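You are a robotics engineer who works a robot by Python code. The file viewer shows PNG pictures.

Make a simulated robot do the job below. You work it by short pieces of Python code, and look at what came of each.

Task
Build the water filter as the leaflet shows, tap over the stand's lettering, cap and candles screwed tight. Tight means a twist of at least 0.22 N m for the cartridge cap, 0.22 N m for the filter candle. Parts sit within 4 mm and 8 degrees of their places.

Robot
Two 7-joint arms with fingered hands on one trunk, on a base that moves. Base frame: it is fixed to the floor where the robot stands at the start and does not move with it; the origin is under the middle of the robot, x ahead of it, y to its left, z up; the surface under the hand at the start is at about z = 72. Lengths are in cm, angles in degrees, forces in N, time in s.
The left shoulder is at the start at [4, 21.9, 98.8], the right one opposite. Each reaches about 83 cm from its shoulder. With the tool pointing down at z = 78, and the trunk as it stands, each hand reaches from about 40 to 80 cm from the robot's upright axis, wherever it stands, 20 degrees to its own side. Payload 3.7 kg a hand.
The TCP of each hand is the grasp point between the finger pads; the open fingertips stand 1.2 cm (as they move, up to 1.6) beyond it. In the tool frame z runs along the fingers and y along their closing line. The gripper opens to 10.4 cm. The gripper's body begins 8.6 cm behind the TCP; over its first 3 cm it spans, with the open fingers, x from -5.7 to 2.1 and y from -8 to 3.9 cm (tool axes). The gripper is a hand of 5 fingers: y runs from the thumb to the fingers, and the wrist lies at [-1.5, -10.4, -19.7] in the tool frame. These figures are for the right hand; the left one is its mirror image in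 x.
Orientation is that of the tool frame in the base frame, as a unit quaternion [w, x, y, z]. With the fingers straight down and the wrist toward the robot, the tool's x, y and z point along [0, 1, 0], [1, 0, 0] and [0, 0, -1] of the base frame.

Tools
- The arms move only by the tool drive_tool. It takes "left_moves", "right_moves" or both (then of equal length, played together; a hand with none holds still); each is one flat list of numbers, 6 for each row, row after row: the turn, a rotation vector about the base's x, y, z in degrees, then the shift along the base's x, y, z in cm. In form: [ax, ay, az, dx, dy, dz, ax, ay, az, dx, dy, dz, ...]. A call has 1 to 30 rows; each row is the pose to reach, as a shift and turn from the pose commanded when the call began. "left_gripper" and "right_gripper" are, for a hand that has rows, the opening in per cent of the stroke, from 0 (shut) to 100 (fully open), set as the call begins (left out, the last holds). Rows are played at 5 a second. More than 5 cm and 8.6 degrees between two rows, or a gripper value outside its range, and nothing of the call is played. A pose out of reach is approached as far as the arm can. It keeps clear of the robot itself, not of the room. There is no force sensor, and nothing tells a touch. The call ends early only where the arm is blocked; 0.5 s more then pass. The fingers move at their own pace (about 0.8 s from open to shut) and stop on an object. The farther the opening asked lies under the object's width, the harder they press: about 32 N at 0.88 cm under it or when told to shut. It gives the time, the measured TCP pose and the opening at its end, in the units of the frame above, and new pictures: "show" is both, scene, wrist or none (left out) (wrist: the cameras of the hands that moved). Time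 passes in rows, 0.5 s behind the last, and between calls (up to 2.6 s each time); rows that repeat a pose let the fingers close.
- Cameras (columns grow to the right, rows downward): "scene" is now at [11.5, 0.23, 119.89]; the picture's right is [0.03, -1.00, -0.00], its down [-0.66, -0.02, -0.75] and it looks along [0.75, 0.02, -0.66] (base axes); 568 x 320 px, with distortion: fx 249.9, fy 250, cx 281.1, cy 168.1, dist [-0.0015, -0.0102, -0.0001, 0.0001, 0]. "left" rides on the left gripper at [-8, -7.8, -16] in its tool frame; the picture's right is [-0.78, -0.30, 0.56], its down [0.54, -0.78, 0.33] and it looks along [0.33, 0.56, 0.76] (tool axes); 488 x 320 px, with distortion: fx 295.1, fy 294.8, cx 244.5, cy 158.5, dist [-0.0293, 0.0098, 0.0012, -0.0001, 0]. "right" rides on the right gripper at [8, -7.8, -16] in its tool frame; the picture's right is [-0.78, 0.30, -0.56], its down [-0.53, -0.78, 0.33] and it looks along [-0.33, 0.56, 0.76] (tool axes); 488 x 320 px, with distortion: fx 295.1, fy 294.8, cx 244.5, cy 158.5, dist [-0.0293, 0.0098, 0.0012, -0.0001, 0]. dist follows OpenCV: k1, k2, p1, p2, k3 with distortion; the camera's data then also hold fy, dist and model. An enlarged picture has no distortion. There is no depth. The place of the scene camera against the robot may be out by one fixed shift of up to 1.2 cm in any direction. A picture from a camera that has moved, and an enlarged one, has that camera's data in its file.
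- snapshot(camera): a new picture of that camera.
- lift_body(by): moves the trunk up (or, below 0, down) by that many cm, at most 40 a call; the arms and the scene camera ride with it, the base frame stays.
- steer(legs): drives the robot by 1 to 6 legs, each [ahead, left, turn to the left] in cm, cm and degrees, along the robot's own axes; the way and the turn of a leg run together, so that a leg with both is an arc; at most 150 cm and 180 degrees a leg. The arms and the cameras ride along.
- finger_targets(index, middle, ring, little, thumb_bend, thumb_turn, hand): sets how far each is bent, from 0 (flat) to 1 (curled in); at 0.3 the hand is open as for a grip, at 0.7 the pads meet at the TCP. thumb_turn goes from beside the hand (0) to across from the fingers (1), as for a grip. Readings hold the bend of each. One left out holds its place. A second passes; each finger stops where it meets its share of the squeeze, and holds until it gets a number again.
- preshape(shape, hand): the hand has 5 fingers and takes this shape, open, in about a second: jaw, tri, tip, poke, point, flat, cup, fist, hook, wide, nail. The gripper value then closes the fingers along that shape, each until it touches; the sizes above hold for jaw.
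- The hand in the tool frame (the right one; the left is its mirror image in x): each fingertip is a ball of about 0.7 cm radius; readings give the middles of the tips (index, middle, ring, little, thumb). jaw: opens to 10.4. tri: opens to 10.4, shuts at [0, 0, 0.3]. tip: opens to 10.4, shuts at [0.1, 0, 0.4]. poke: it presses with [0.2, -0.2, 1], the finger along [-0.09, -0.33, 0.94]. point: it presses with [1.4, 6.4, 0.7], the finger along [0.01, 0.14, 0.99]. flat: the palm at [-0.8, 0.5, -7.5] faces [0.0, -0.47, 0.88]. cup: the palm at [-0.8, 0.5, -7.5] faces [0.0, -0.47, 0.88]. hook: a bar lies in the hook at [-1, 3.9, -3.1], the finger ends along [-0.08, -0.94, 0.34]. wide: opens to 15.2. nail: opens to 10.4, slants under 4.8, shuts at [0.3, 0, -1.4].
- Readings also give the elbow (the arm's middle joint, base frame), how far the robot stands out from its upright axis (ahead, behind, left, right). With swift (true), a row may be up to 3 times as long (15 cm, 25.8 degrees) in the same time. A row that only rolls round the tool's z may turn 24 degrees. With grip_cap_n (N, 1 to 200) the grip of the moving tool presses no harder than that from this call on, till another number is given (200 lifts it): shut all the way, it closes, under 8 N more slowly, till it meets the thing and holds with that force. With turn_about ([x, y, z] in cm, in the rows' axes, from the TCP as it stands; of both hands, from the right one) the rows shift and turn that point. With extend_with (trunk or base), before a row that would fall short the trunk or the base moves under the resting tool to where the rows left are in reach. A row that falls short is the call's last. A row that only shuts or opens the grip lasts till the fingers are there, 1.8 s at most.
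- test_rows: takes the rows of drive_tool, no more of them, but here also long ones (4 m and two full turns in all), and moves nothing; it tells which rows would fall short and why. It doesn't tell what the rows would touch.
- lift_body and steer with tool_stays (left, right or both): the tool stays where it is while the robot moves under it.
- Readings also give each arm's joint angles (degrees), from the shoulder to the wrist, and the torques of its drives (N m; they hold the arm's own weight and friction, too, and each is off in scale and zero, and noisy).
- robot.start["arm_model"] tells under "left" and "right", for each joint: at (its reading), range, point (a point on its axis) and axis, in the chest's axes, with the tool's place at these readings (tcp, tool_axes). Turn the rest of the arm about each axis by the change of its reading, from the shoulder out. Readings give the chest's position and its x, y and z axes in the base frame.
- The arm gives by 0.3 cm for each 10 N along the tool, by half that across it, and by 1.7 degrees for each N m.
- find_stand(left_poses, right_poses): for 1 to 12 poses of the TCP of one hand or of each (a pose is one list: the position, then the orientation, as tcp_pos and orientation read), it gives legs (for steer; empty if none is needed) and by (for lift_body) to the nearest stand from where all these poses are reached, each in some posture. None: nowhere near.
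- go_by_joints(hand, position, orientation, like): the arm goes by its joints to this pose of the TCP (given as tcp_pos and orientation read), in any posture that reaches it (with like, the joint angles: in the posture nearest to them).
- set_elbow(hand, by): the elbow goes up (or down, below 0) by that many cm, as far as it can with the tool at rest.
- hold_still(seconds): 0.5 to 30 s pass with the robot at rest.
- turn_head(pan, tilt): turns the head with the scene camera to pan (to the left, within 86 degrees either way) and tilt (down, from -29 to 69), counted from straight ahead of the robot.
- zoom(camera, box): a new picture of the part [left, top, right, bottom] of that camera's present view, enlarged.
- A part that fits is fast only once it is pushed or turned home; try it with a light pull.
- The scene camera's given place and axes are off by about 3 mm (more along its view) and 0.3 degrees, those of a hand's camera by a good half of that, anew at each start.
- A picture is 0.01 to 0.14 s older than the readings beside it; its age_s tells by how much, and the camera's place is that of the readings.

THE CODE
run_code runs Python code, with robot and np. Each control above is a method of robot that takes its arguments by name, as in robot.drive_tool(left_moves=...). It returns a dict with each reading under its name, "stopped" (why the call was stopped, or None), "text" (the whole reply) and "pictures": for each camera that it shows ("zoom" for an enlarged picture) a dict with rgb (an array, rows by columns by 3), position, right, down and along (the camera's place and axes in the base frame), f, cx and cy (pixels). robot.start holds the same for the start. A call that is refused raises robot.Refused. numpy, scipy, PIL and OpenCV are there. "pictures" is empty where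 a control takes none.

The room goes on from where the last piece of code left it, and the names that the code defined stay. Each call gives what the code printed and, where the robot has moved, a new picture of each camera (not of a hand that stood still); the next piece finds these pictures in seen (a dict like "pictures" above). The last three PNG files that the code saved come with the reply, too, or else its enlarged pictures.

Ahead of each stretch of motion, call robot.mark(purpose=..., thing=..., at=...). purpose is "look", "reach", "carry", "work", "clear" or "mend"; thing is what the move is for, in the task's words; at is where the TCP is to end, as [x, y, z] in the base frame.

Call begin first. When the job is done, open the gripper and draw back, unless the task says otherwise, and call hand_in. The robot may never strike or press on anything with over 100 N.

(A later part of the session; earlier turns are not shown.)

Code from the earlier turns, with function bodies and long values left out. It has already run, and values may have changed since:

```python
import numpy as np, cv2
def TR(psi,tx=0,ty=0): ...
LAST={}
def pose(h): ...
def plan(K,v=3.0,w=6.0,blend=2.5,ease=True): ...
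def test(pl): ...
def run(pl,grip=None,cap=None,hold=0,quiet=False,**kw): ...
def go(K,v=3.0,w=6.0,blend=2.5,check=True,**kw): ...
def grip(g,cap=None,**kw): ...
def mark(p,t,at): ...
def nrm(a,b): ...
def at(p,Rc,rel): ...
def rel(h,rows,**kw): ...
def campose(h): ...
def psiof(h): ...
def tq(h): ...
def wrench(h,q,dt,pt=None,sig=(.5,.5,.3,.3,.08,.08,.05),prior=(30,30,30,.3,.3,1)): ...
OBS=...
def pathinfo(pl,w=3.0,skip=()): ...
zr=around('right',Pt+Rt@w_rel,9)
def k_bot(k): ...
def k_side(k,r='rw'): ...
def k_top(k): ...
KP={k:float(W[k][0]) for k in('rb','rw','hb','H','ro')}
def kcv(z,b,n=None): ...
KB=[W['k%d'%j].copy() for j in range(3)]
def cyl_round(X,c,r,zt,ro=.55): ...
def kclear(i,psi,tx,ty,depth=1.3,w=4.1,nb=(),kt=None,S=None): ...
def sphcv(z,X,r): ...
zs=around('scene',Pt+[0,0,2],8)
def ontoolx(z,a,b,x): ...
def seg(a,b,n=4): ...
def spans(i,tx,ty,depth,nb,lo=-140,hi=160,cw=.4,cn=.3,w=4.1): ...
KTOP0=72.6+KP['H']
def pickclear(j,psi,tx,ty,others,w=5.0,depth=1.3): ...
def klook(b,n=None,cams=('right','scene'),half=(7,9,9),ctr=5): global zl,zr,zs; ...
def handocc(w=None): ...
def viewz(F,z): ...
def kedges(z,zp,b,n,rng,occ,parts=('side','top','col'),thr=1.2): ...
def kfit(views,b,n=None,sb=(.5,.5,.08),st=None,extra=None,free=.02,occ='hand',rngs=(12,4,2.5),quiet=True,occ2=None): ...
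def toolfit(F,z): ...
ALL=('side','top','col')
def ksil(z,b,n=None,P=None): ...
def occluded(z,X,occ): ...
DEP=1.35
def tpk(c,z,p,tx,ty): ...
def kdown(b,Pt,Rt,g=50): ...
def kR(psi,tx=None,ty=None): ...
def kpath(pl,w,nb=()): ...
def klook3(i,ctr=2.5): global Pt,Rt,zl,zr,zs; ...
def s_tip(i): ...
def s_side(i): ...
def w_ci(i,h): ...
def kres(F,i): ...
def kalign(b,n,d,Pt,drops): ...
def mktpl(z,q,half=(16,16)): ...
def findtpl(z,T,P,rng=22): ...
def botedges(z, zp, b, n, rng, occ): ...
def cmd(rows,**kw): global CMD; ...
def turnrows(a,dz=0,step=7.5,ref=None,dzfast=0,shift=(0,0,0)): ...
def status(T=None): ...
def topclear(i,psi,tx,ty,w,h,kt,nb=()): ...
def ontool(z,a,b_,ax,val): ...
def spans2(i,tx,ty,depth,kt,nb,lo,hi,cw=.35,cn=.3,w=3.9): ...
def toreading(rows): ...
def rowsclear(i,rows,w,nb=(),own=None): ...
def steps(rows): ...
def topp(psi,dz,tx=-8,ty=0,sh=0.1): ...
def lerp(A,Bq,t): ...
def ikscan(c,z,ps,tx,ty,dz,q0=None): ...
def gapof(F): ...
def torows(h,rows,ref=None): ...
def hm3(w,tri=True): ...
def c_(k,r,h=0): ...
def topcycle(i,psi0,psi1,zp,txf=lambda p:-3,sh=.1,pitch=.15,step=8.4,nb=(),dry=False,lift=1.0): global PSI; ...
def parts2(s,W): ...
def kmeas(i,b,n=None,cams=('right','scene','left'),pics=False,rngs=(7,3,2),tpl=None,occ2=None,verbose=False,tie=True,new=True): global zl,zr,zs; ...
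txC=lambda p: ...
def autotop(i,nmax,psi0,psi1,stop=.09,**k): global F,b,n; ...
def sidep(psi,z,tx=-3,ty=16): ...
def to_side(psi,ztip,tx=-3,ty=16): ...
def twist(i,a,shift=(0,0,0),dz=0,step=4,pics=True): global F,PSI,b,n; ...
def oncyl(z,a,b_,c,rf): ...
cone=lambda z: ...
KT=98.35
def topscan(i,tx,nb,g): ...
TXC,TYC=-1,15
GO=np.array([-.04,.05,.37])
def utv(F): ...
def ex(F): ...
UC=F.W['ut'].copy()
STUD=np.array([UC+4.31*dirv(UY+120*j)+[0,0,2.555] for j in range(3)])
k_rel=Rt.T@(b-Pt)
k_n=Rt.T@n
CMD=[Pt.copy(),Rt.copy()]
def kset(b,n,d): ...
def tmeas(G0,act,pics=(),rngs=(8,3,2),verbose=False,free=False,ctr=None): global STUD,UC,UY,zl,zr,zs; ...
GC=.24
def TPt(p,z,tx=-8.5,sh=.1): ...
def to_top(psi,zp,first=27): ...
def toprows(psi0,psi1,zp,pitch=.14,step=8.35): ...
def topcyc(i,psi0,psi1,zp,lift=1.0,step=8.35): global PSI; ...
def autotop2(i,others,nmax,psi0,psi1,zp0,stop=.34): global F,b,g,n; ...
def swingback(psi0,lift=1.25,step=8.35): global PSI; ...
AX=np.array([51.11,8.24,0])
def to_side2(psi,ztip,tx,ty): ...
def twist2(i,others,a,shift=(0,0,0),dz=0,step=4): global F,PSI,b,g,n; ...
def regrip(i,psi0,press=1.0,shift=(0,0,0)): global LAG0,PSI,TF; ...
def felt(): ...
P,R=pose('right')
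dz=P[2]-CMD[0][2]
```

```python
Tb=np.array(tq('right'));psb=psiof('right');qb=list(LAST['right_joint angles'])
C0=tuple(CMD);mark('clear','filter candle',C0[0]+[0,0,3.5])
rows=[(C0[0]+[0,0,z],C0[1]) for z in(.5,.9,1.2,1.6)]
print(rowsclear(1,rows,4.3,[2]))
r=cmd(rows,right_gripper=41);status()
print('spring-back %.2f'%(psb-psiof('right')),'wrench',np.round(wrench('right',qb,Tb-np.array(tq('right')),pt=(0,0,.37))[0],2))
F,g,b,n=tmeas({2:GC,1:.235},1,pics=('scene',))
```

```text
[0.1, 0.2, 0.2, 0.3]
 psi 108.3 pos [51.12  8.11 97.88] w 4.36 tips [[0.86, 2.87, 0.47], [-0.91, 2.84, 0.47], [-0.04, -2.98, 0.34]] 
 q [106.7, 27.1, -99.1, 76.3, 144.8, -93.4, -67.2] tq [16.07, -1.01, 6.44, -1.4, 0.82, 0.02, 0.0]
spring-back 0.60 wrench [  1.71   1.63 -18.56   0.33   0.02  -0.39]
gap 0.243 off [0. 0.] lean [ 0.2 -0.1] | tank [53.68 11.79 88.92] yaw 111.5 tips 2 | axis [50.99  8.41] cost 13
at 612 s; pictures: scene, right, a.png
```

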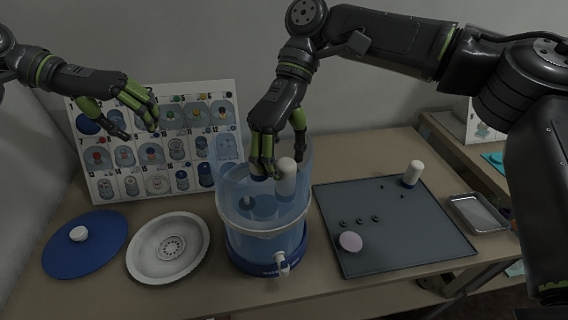

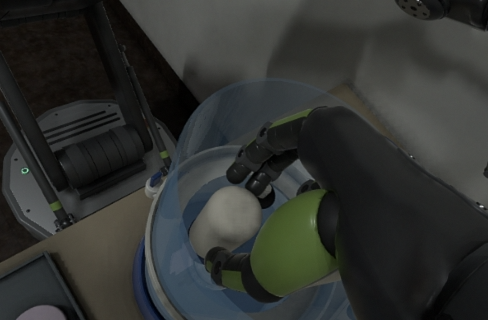

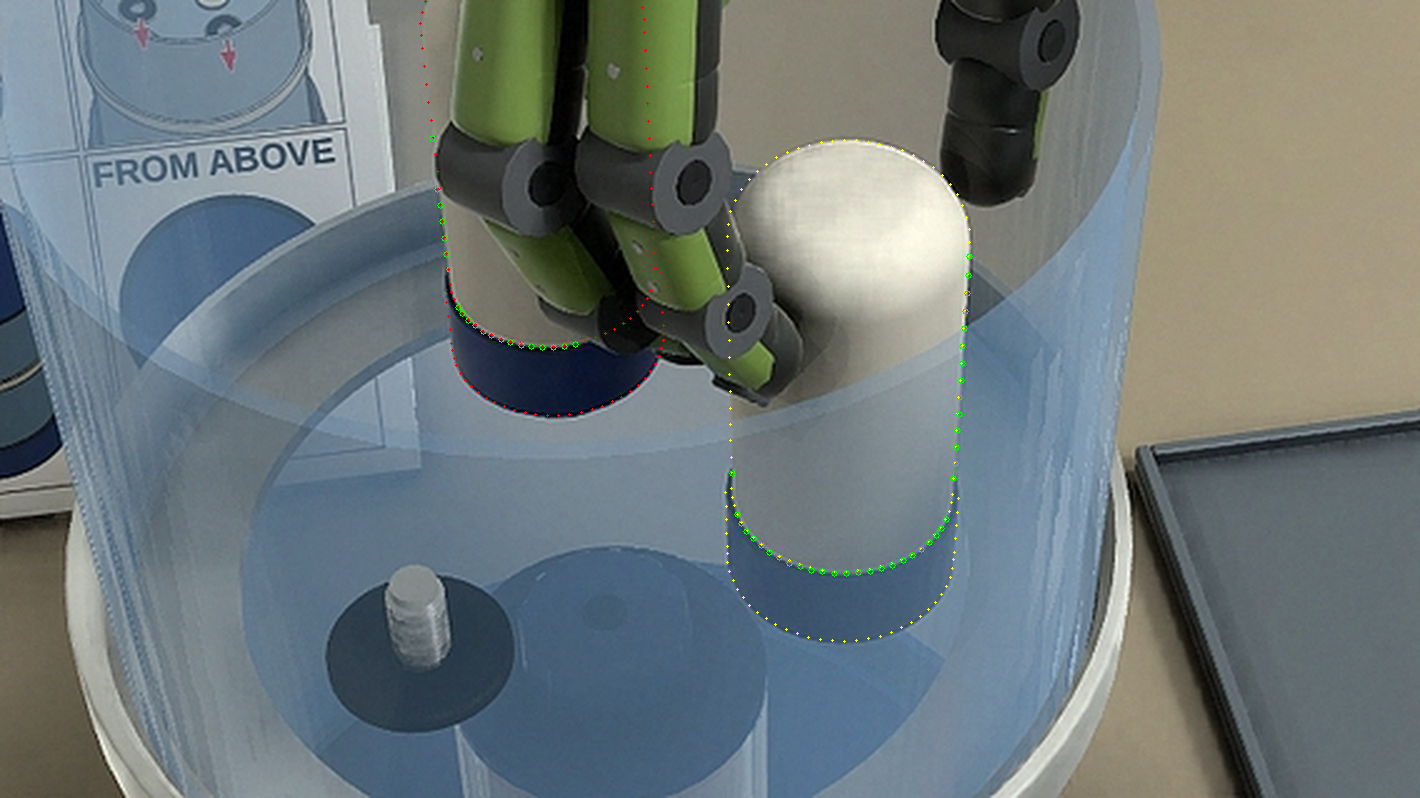

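```python
GB=.24
OBS['kB']=OBS['kC'] and tuple([np.r_[STUD[1][:2]] if i==0 else x for i,x in enumerate(OBS['kC'])])
print(OBS)
P,R=pose('right')
for ps in (0,10,20):
    H=tpk(KB[2],KTOP0+2.6,ps,TXC,TYC)
    K={'right':[(P+[0,0,3.2],R),(P+[0,-1,8.5],TR(100,-1,15)),(np.array([51.5,-10,106]),TR(65,-1,15)),(H[0]+[0,2,9],TR(ps+10,-1,15)),H]}
    pl=plan(K,v=3.6,w=7)
    pathinfo(pl,4.4,skip=('kC','kB','k3'))
    print([rowsclear(1,pl['right'][:5],4.3,[2],own=KT)])
```

```text
{'pad': (array([44. , -5.9, 73.7]), 2.75, 73.7), 'k3': (array([ 52.94, -32.8 ,  72.59]), 2, 80.92152751952632), 'stand': (array([53.8 , 11.57, 89.  ]), 10.1, 76.9), 'tanks': (array([54.06, 11.63, 88.89]), 9.45, np.float64(100.9588566464403)), 'tap': (array([40.8 , 11.57, 89.  ]), 1.6, 84.5), 'kC': (array([58.27, 11.42, 91.51]), 2, 98.35), 'kB': (array([50.99,  8.41]), 2, 98.35)}
rows 21 wall [0.5, 0.6, 1.5, 3.4, 4.5, 3.8, 5.2, 7.7, 9.0, 9.0, 9.0, 9.0, 9.0, 9.0, 9.0, 9.0, 9.0, 9.0, 9.0, 9.0, 9.0] others 14.9 left hand 16.7 elbow v min -22 z min 108 every row is in reach
ri
[[-0.0, 0.5, 1.5, 3.4, 4.5]]
rows 20 wall [0.5, 0.6, 1.5, 3.4, 4.5, 3.8, 5.2, 7.7, 9.0, 9.0, 9.0, 9.0, 9.0, 9.0, 9.0, 9.0, 9.0, 9.0, 9.0, 9.0] others 14.9 left hand 16.7 elbow v min -21 z min 108 every row is in reach
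ri
[[-0.0, 0.5, 1.5, 3.3, 4.5]]
rows 20 wall [0.5, 0.6, 1.5, 3.4, 4.5, 3.8, 5.2, 7.7, 9.0, 9.0, 9.0, 9.0, 9.0, 9.0, 9.0, 9.0, 9.0, 9.0, 9.0, 9.0] others 14.9 left hand 16.7 elbow v min -20 z min 107 every row is in reach
ri
[[-0.0, 0.5, 1.5, 3.3, 4.5]]
at 612 s; pictures: scene
```

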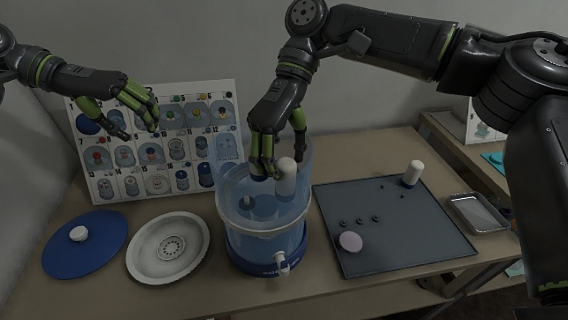

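```python
H=tpk(KB[2],KTOP0+2.6,10,TXC,TYC)
K={'right':[(P+[0,0,3.2],R),(P+[0,-1,8.5],TR(100,-1,15)),(np.array([51.5,-10,106]),TR(65,-1,15)),(H[0]+[0,2,9],TR(20,-1,15)),H]}
mark('reach','filter candle',H[0]);r=go(K,v=3.6,w=7)
klook(KB[2])
```

```text
t 616.7 stopped None base [12.31, 26.43, -14.2] chest [12.65, 26.41, 106.67]
  right [ 52.67 -32.88  83.71] z [-0.03  0.26 -0.96] psi 10.3 w 4.36 bend [0.53, 0.54, 0.95, 0.96, 0.53, 1.0] q [97.4, 66.1, -112.7, 55.8, 139.9, -59.0, -46.0]
at 617 s; pictures: scene, right, a.png, b.png
```

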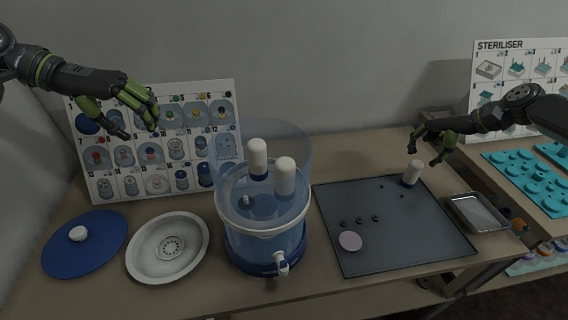

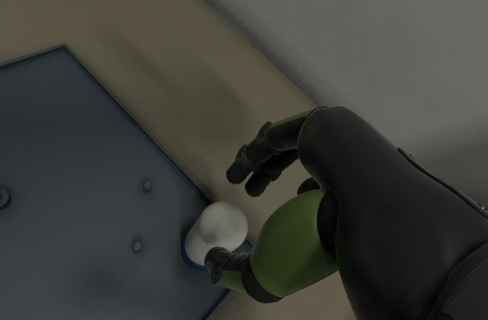

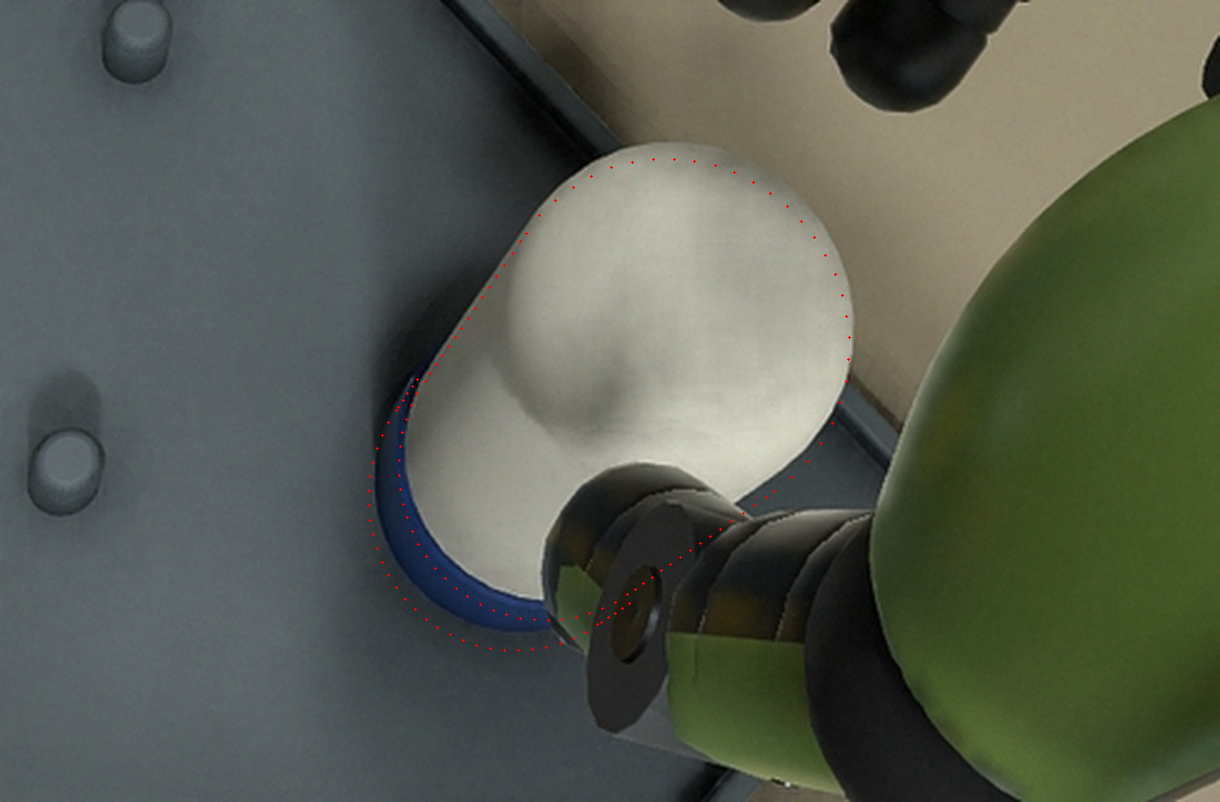

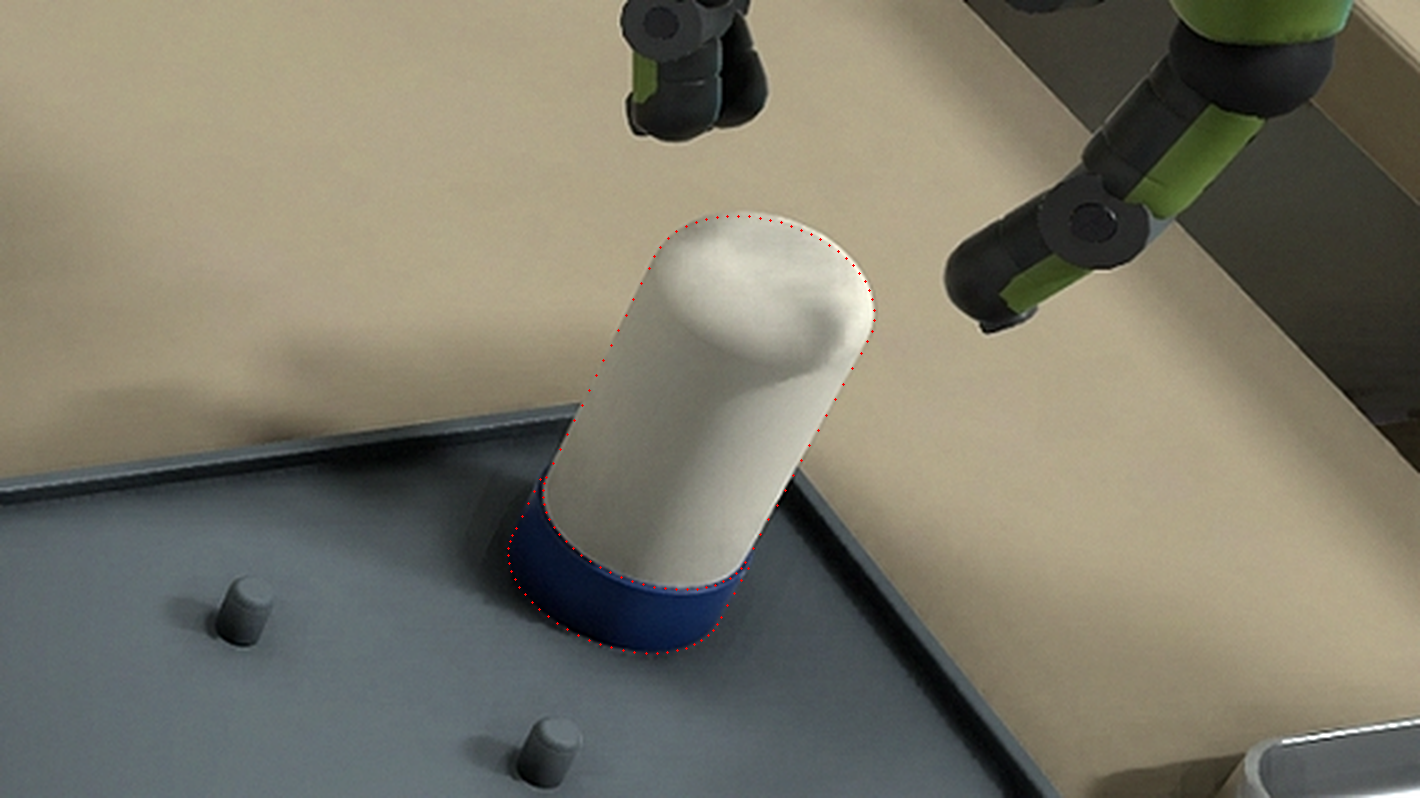

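```python
out=kfit([(zr,ALL),(zs,ALL)],KB[2]);print(type(out),len(out));print([type(x) for x in out])
```

```text
cost 10.7 n 122
  k [ 53.1  -32.77  72.57] +- [0.11 0.11 0.07]
  worst [(0.8, 'scene', 'top'), (0.3, 'right', 'top'), (0.3, 'right', 'side'), (0.2, 'scene', 'col'), (0.2, 'right', 'col')]
<class 'tuple'> 3
[<class 'SF'>, <class 'numpy.ndarray'>, <class 'numpy.ndarray'>]
at 617 s; pictures: a.png, b.png
```

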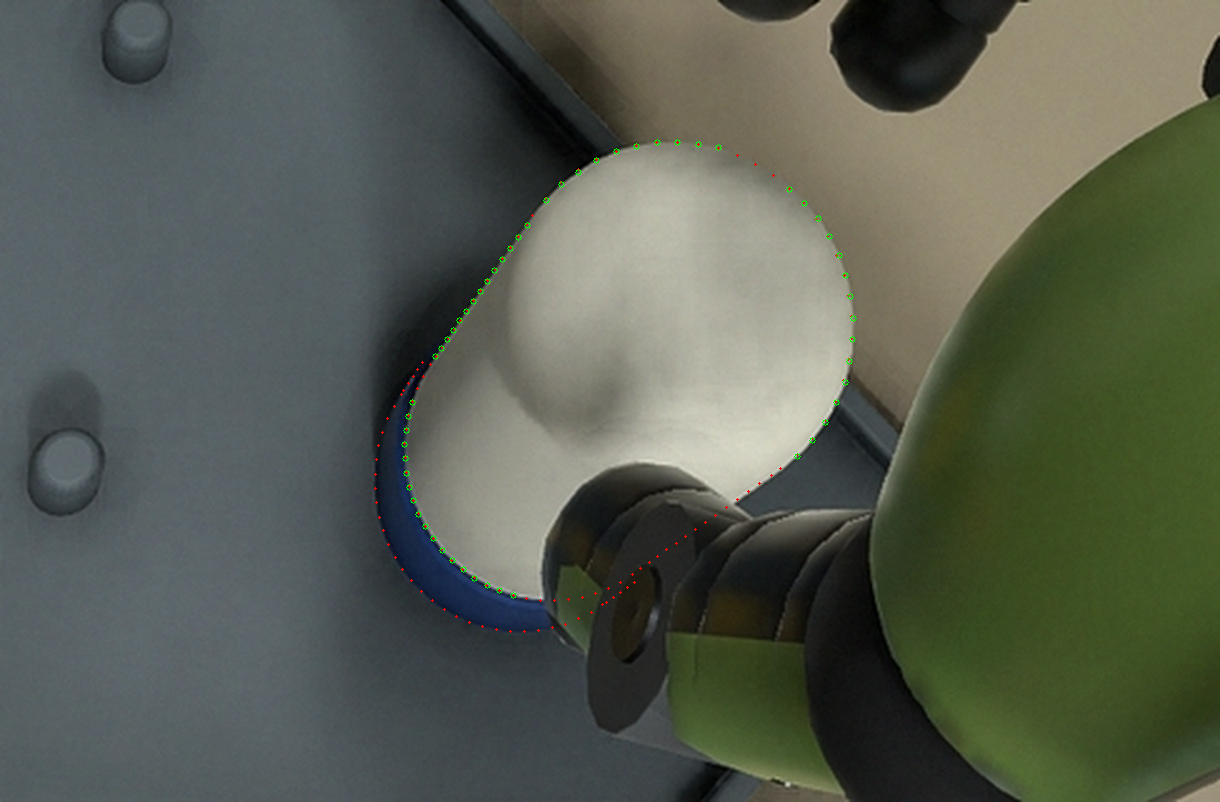

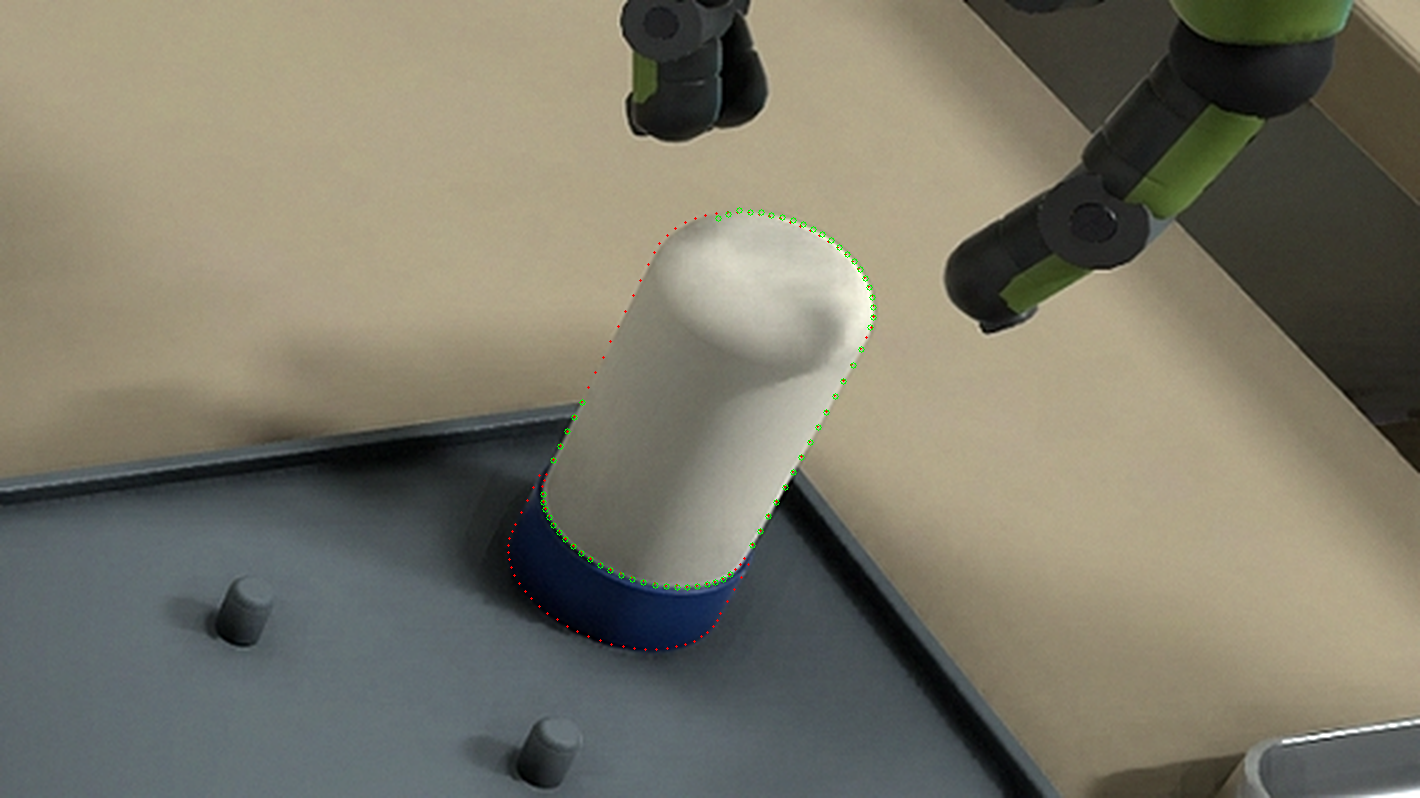

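```python
F,b,n=out;Pt,Rt=toolfit(F,zr);print(Pt,pose('right')[0])
d=b+[0,0,KP['H']-DEP]-(Pt+Rt@GO);assert np.linalg.norm(d[:2])<.7 and -4.6<d[2]<-3.2,d
mark('reach','filter candle',Pt+d);kdown(b,Pt,Rt,g=47)
grip({'right':24},cap=16);status()
assert 2.5<LAST['right_gripper_width']<3.9
mark('carry','filter candle',pose('right')[0]+[0,0,3.5])
rel('right',[[0,0,.3],[0,0,1],[0,0,2],[0,0,3],[0,0,3.5]])
Pt,Rt=campose('right');klook(Pt+Rt@k_rel,Rt@k_n)
```

```text
[ 52.67 -32.74  83.85] [ 52.67 -32.88  83.71]
move [ 0.39 -0.09 -3.96]
t 618.2 stopped None base [12.31, 26.43, -14.2] chest [12.66, 26.41, 106.67]
  right [ 53.08 -32.76  79.9 ] z [-0.03  0.26 -0.96] psi 10.4 w 4.81 bend [0.51, 0.51, 0.95, 0.96, 0.52, 1.0] q [90.3, 64.1, -110.3, 52.6, 143.0, -56.4, -50.3]
  tq [12.47, -0.18, 5.95, -1.09, 0.7, 0.36, -0.08] tips [[0.85, 3.09, 0.38], [-0.94, 3.08, 0.38], [-2.51, -0.68, -5.49], [-3.65, -0.82, -6.2], [-0.01, -3.16, 0.28]]
t 619.7 stopped None base [12.31, 26.43, -14.2] chest [12.65, 26.41, 106.67]
  right [ 53.04 -32.77  79.9 ] z [-0.03  0.26 -0.96] psi 10.4 w 3.21 bend [0.58, 0.58, 0.99, 1.0, 0.58, 1.0] q [90.3, 64.2, -110.3, 52.7, 143.0, -56.4, -50.3]
 psi 10.4 pos [ 53.04 -32.77  79.9 ] w 3.21 tips [[0.89, 2.26, 0.43], [-0.88, 2.24, 0.34], [-0.01, -2.2, 0.21]] 
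 q [90.3, 64.2, -110.3, 52.7, 143.0, -56.4, -50.3] tq [12.75, -0.33, 5.73, -1.24, 0.64, 0.28, -0.04]
t 621.1 stopped None base [12.31, 26.43, -14.2] chest [12.65, 26.41, 106.67]
  right [ 53.01 -32.95  83.51] z [-0.03  0.26 -0.96] psi 10.4 w 3.2 bend [0.58, 0.58, 1.0, 1.0, 0.58, 1.0] q [95.0, 65.5, -109.6, 54.4, 138.9, -59.6, -46.0]
  tq [12.74, -2.09, 6.37, -1.18, 0.82, 0.26, -0.06] tips [[0.89, 2.26, 0.43], [-0.88, 2.24, 0.34], [-2.51, -0.61, -6.53], [-3.73, -0.59, -7.01], [-0.01, -2.2, 0.21]]
at 621 s; pictures: scene, right, a.png, b.png
```

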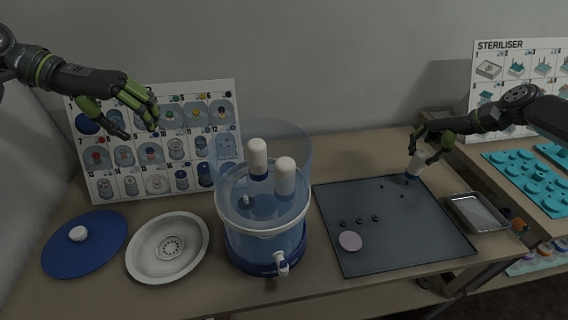

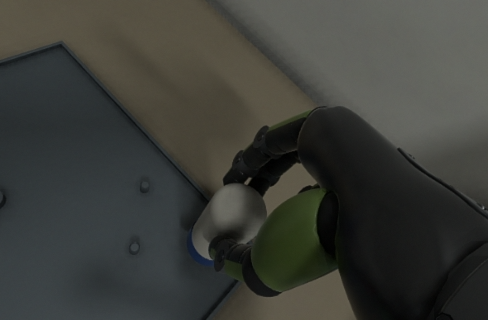

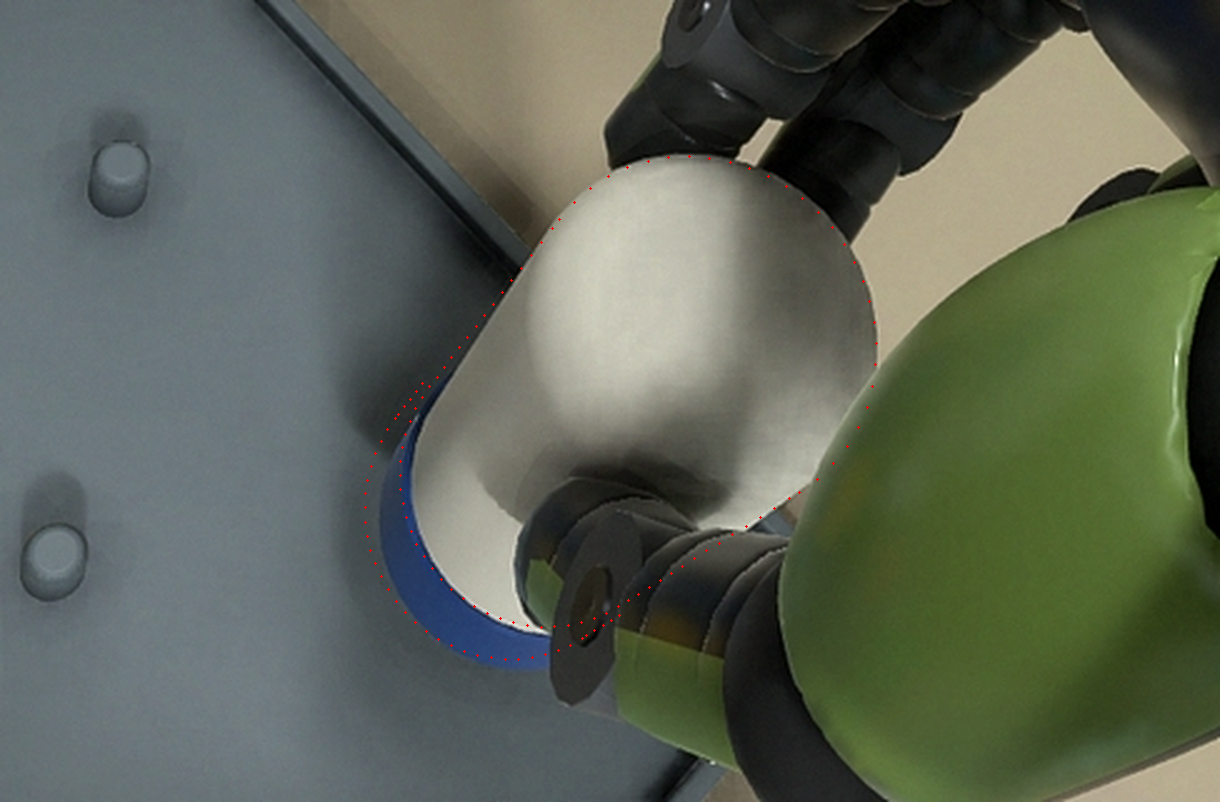

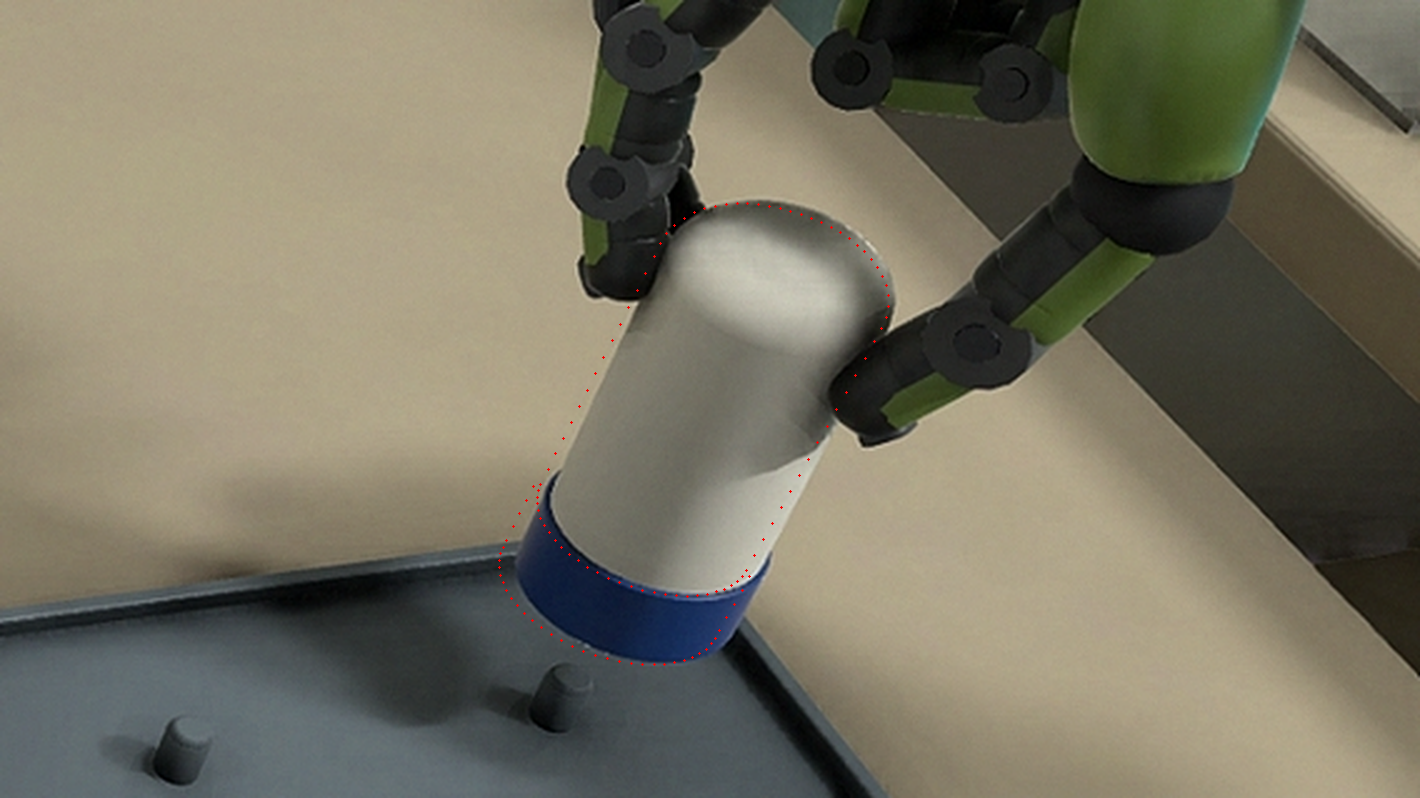

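```python
print(k_rel,k_n)
F,b,n=kfit([(zr,ALL),(zs,ALL)],Pt+Rt@k_rel,Rt@k_n,sb=(.5,.5,.5),st=4)
Pt,Rt=toolfit(F,zr);k_rel=Rt.T@(b-Pt);k_n=Rt.T@n;print(b,n,k_rel,k_n,STUD)
```

```text
[-1.8   0.04  7.18] [ 0.23  0.02 -0.97]
cost 23.4 n 85
  k [ 52.92 -32.97  76.23   1.37   0.31] +- [0.11 0.12 0.15 0.31 0.19]
  worst [(1.0, 'scene', 'top'), (0.8, 'right', 'top'), (0.7, 'scene', 'side'), (0.6, 'scene', 'col'), (0.3, 'right', 'side')]
[ 52.92 -32.97  76.23] [0.02 0.01 1.  ] [-1.85 -0.17  6.76] [ 0.26  0.04 -0.96] [[52.1  15.8  91.48]
 [50.99  8.41 91.48]
 [57.94 11.15 91.48]]
at 621 s; pictures: a.png, b.png
```

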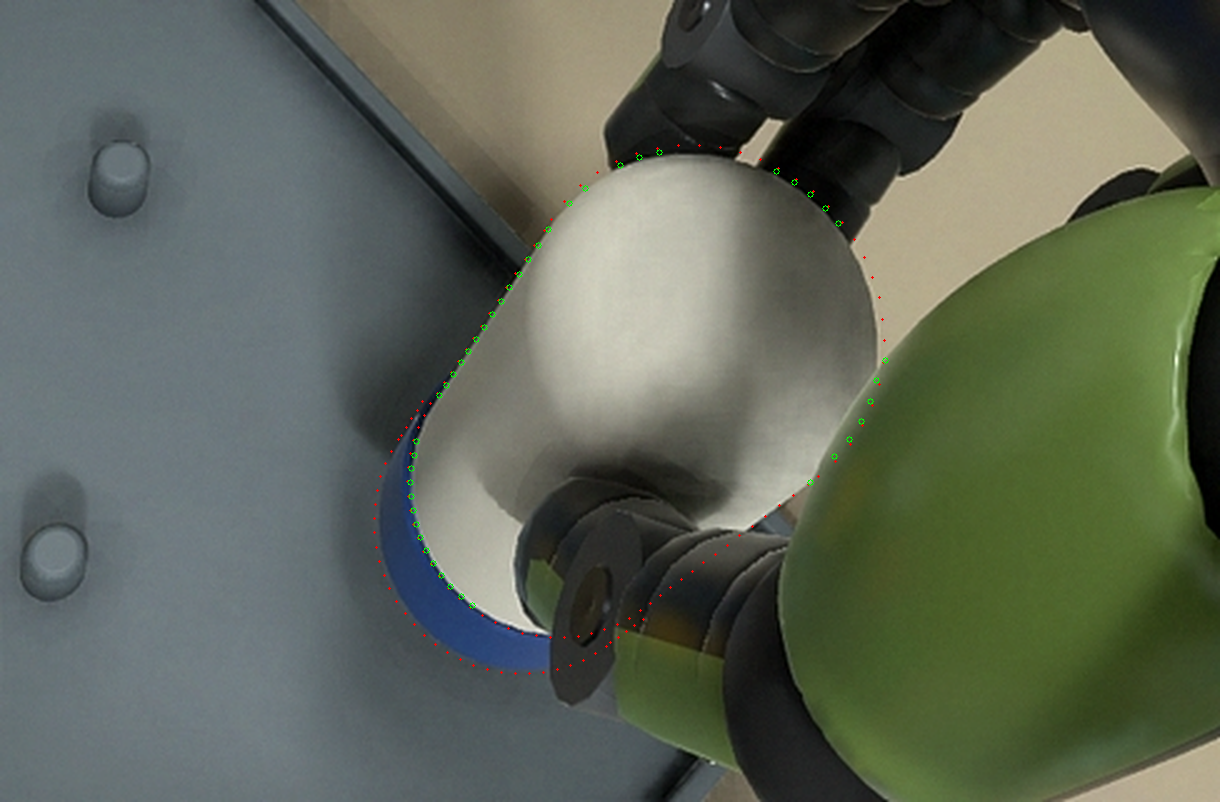

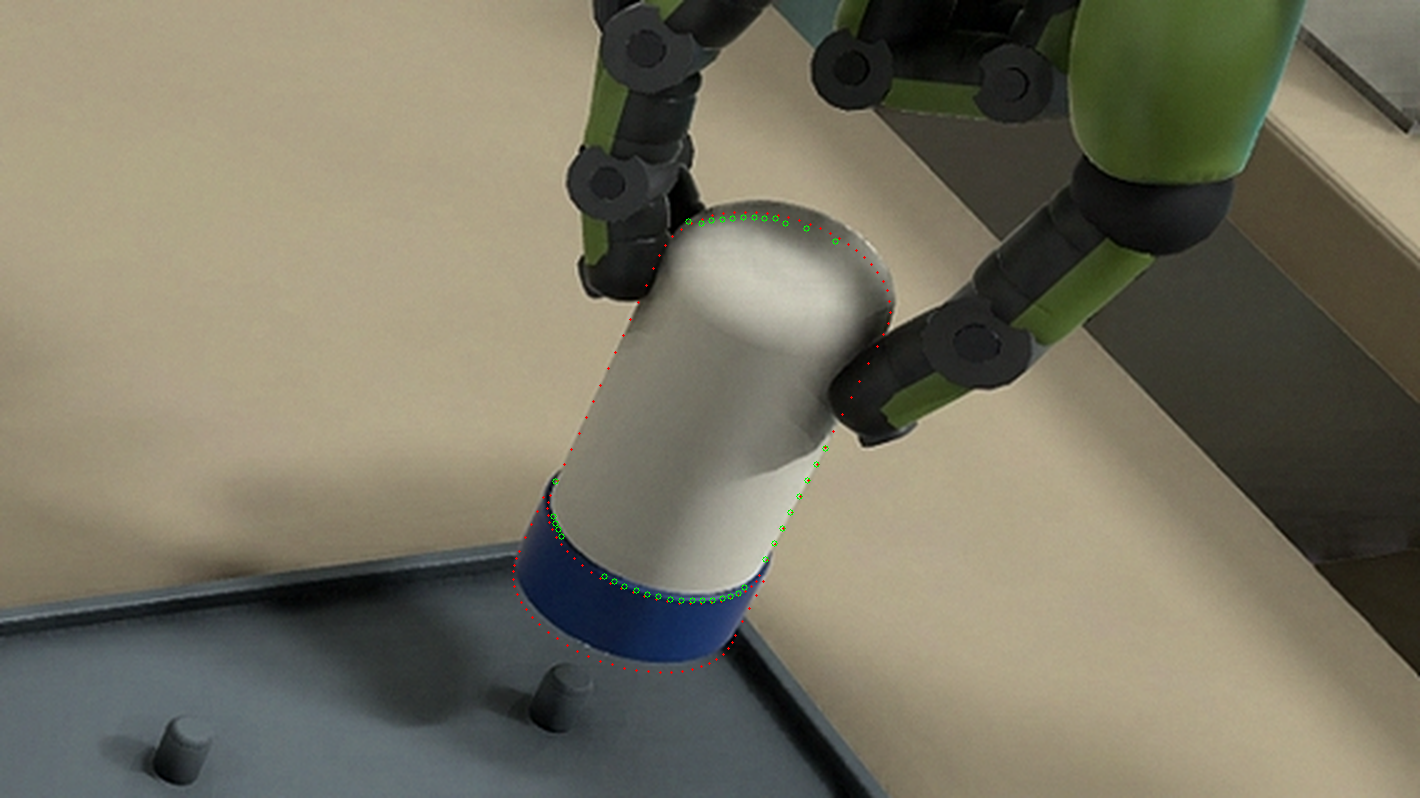

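```python
Pt,Rt=campose('right');k_rel=np.array([-1.95,0.,7.12]);k_n=nrm(np.array([.257,.02,-.966]))
F,b,n=kfit([(zr,ALL),(zs,('side','col'))],Pt+Rt@k_rel,Rt@k_n,sb=(.4,.4,.15),st=3,rngs=(4,2.5,2))
Pt,Rt=toolfit(F,zr);k_rel=Rt.T@(b-Pt);k_n=Rt.T@n;print(b,n,k_rel,k_n)
```

```text
Traceback (most recent call last):
  File "code261", line 1, in <module>
    Pt,Rt=campose('right');k_rel=np.array([-1.95,0.,7.12]);k_n=nrm(np.array([.257,.02,-.966]))
                                                               ~~~^^^^^^^^^^^^^^^^^^^^^^^^^^^^
TypeError: nrm() missing 1 required positional argument: 'b'
at 621 s; pictures: none, as the robot has not moved
```

```python
k_n=np.array([.257,.02,-.966]);k_n/=np.linalg.norm(k_n)
F,b,n=kfit([(zr,ALL),(zs,('side','col'))],Pt+Rt@k_rel,Rt@k_n,sb=(.4,.4,.15),st=3,rngs=(4,2.5,2))
Pt,Rt=toolfit(F,zr);k_rel=Rt.T@(b-Pt);k_n=Rt.T@n;print(b,n,k_rel,k_n)
```

```text
cost 6.9 n 80
  k [ 53.01 -32.94  76.09   1.18   0.25] +- [0.11 0.11 0.11 0.32 0.19]
  worst [(0.8, 'right', 'top'), (0.4, 'right', 'side'), (0.3, 'scene', 'side'), (0.2, 'right', 'col'), (0.1, 'scene', 'col')]
[ 53.01 -32.94  76.09] [0.02 0.   1.  ] [-2.   -0.04  7.1 ] [ 0.26  0.04 -0.96]
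at 621 s; pictures: a.png, b.png
```

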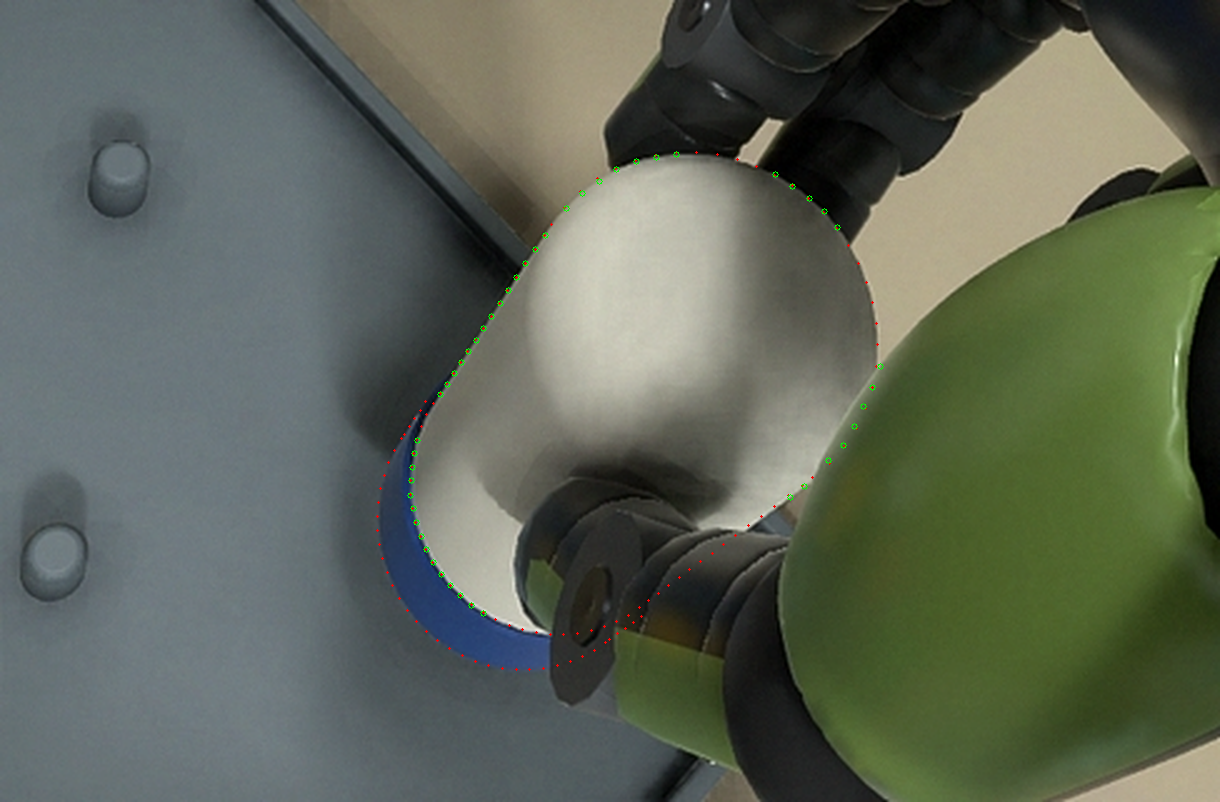

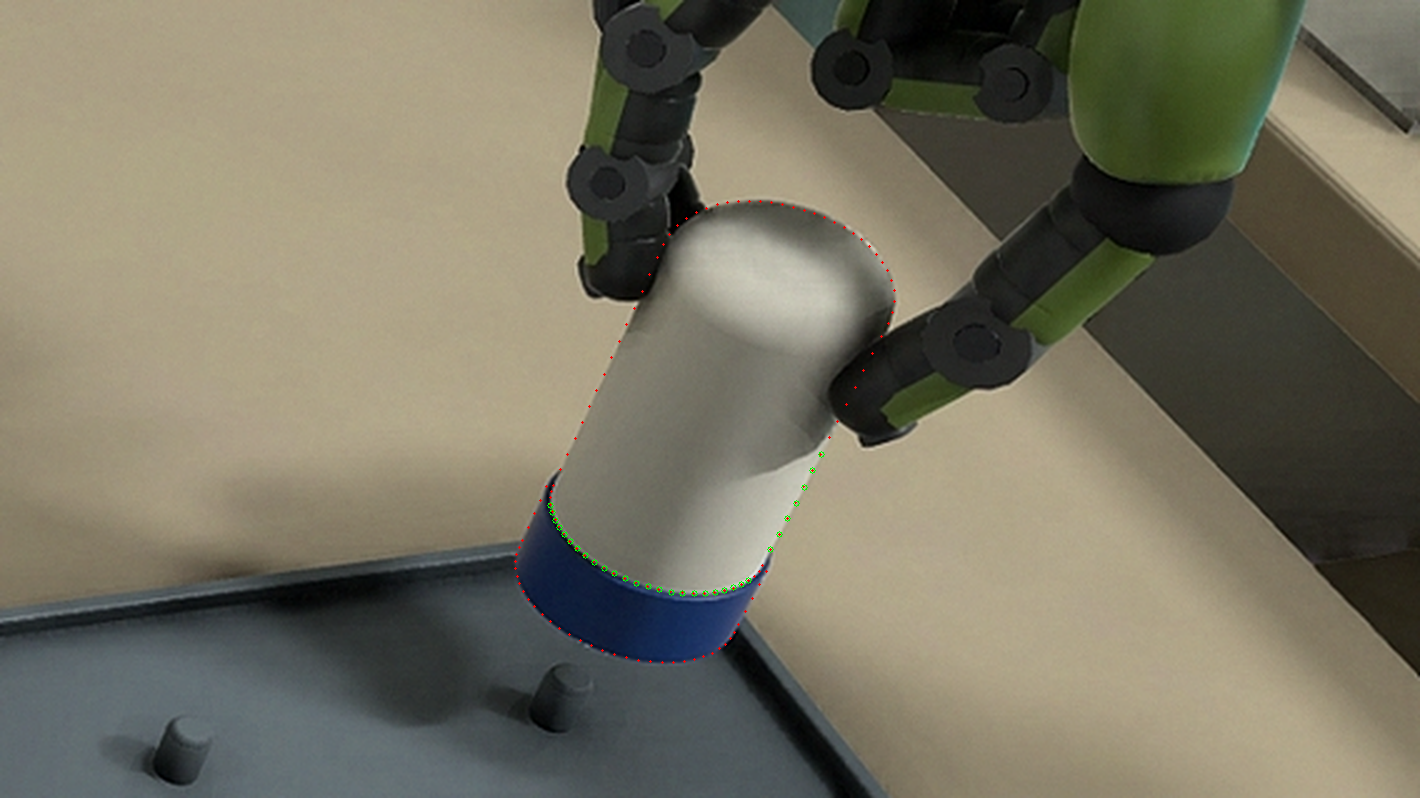

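```python
st=STUD[0].copy();AXs=AX.copy();AX=np.array([st[0],st[1],0.])
for ps in range(60,-31,-5):
    R_=kR(ps);P_=at(np.r_[st[:2],UC[2]+.85+.7],R_,k_rel)[0]
    print(ps,'held',rowsclear(0,[(P_,R_)],3.2,[1,2]),'open',rowsclear(0,[(P_+[0,0,.1],R_)],4.3,[1,2]),'| final',rowsclear(0,[sidep(ps,KT-1.3-.45,-1,15)],2.8,[1,2]),rowsclear(0,[sidep(ps,KT-1.3,-1,15)],4.3,[1,2]),'wall only',rowsclear(0,[sidep(ps,KT-1.3-.45,-1,15)],2.8,[]))
P,R=pose('right');Re=kR(44)
K={'right':[(P+[0,.5,8],R),at([52.5,-22,97],kR(14),k_rel),at([52.2,-6,104.2],kR(26),k_rel),at(st+[0,-4,12.6],kR(40),k_rel),at(st+[0,0,11.6],Re,k_rel),at(st+[0,0,6],Re,k_rel),at(st+[0,0,.7],Re,k_rel)]}
pl=plan(K,v=3.2,w=6,blend=2.0);kpath(pl,3.2)
Sk=np.array([[*(k_rel+k_n*h),2.0] for h in(2.0,3,4,5.5,6.5)])
print([round(float(min((cyl_round(p+Sk[:,:3]@q.T,STUD[j],1.9,KT)-Sk[:,3]).min() for j in(1,2))),1) for p,q in pl['right']])
print(rowsclear(0,pl['right'],3.2,[1,2]))
```

```text
60 held [0.2] open [-0.2] | final [0.1] [-0.4] wall only [0.1]
55 held [0.4] open [0.0] | final [0.4] [-0.2] wall only [0.4]
50 held [0.7] open [0.3] | final [0.6] [0.1] wall only [0.6]
45 held [0.9] open [0.5] | final [0.7] [0.4] wall only [0.9]
40 held [1.2] open [0.8] | final [0.7] [0.7] wall only [1.1]
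35 held [1.4] open [1.1] | final [0.8] [1.0] wall only [1.3]
30 held [1.6] open [1.4] | final [1.0] [1.3] wall only [1.6]
25 held [1.8] open [1.6] | final [1.2] [1.5] wall only [1.8]
20 held [1.9] open [1.8] | final [1.2] [1.5] wall only [2.0]
15 held [1.8] open [1.5] | final [1.3] [1.6] wall only [2.1]
10 held [1.6] open [1.3] | final [1.3] [1.4] wall only [1.8]
5 held [1.3] open [1.0] | final [1.1] [1.2] wall only [1.5]
0 held [1.1] open [0.7] | final [0.9] [0.9] wall only [1.3]
-5 held [0.8] open [0.5] | final [0.7] [0.7] wall only [1.1]
-10 held [0.6] open [0.3] | final [0.6] [0.5] wall only [0.8]
-15 held [0.4] open [0.1] | final [0.6] [0.2] wall only [0.6]
-20 held [0.2] open [-0.1] | final [0.4] [0.0] wall only [0.4]
-25 held [0.0] open [-0.3] | final [0.2] [-0.1] wall only [0.2]
-30 held [-0.1] open [-0.4] | final [0.0] [-0.3] wall only [0.0]
rows 26 
 hand-wall [9.0, 9.0, 9.0, 9.0, 9.0, 9.0, 9.0, 9.0, 9.0, 9.0, 9.0, 9.0, 9.0, 9.0, 9.0, 9.0, 9.0, 9.0, 9.0, 9.0, 9.0, 7.3, 4.4, 2.0, 1.3, 1.2] 
 candle-wall [9.0, 9.0, 9.0, 9.0, 9.0, 9.0, 9.0, 9.0, 9.0, 9.0, 9.0, 9.0, 9.0, 9.0, 6.5, 4.0, 2.3, 2.4, 4.1, 5.9, 4.6, 2.6, 2.2, 2.2, 2.2, 2.2] 
 others -3.8 left hand 9.0 every row is in reach
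right fingertips at the last pose, as now bent (base frame): [[53.0, 18.0, 99.3], [54.3, 16.7, 98.9], [54.3, 12.2, 105.0], [55.2, 11.2, 105.1], [50.4, 14.2, 99.1]]
[37.5, 37.4, 37.1, 36.1, 34.3, 32.3, 30.3, 28.3, 26.1, 23.5, 20.9, 18.3, 16.0, 13.9, 11.6, 9.3, 7.3, 6.1, 5.8, 5.8, 6.1, 5.5, 4.1, 3.6, 3.6, 3.6]
[32.8, 32.9, 33.1, 32.4, 30.6, 28.6, 26.6, 24.6, 22.5, 20.1, 17.7, 15.5, 13.7, 12.3, 11.0, 9.9, 9.2, 9.2, 9.4, 9.9, 9.5, 7.3, 4.4, 2.0, 1.3, 1.2]
at 621 s; pictures: scene
```

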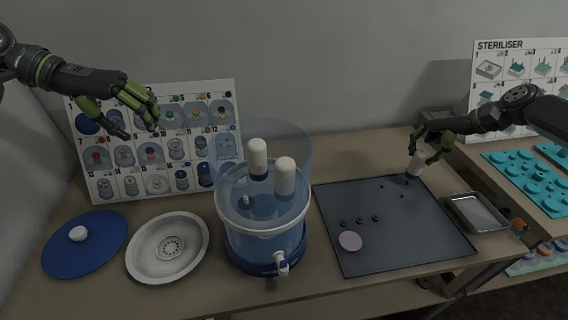

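```python
del OBS['k3'];kpath(pl,3.2)
mark('carry','filter candle',at(np.r_[st[:2],UC[2]+1.55],Re,k_rel)[0]);r=run(pl)
b,n=klook3(0);print(b,n)
```

```text
rows 26 
 hand-wall [9.0, 9.0, 9.0, 9.0, 9.0, 9.0, 9.0, 9.0, 9.0, 9.0, 9.0, 9.0, 9.0, 9.0, 9.0, 9.0, 9.0, 9.0, 9.0, 9.0, 9.0, 7.3, 4.4, 2.0, 1.3, 1.2] 
 candle-wall [9.0, 9.0, 9.0, 9.0, 9.0, 9.0, 9.0, 9.0, 9.0, 9.0, 9.0, 9.0, 9.0, 9.0, 6.5, 4.0, 2.3, 2.4, 4.1, 5.9, 4.6, 2.6, 2.2, 2.2, 2.2, 2.2] 
 others 2.8 left hand 9.0 every row is in reach
right fingertips at the last pose, as now bent (base frame): [[53.0, 18.0, 99.3], [54.3, 16.7, 98.9], [54.3, 12.2, 105.0], [55.2, 11.2, 105.1], [50.4, 14.2, 99.1]]
t 627.6 stopped None base [12.31, 26.43, -14.2] chest [12.65, 26.47, 106.7]
  right [51.99 15.67 99.47] z [-0.15  0.21 -0.96] psi 43.6 w 3.29 bend [0.58, 0.58, 1.0, 1.0, 0.58, 1.0] q [121.6, 37.6, -108.6, 108.6, 123.6, -43.2, 8.2]
[52.37 15.79 92.16] [-0.  0.  1.]
at 628 s; pictures: scene, right, a.png, b.png, c.png
```

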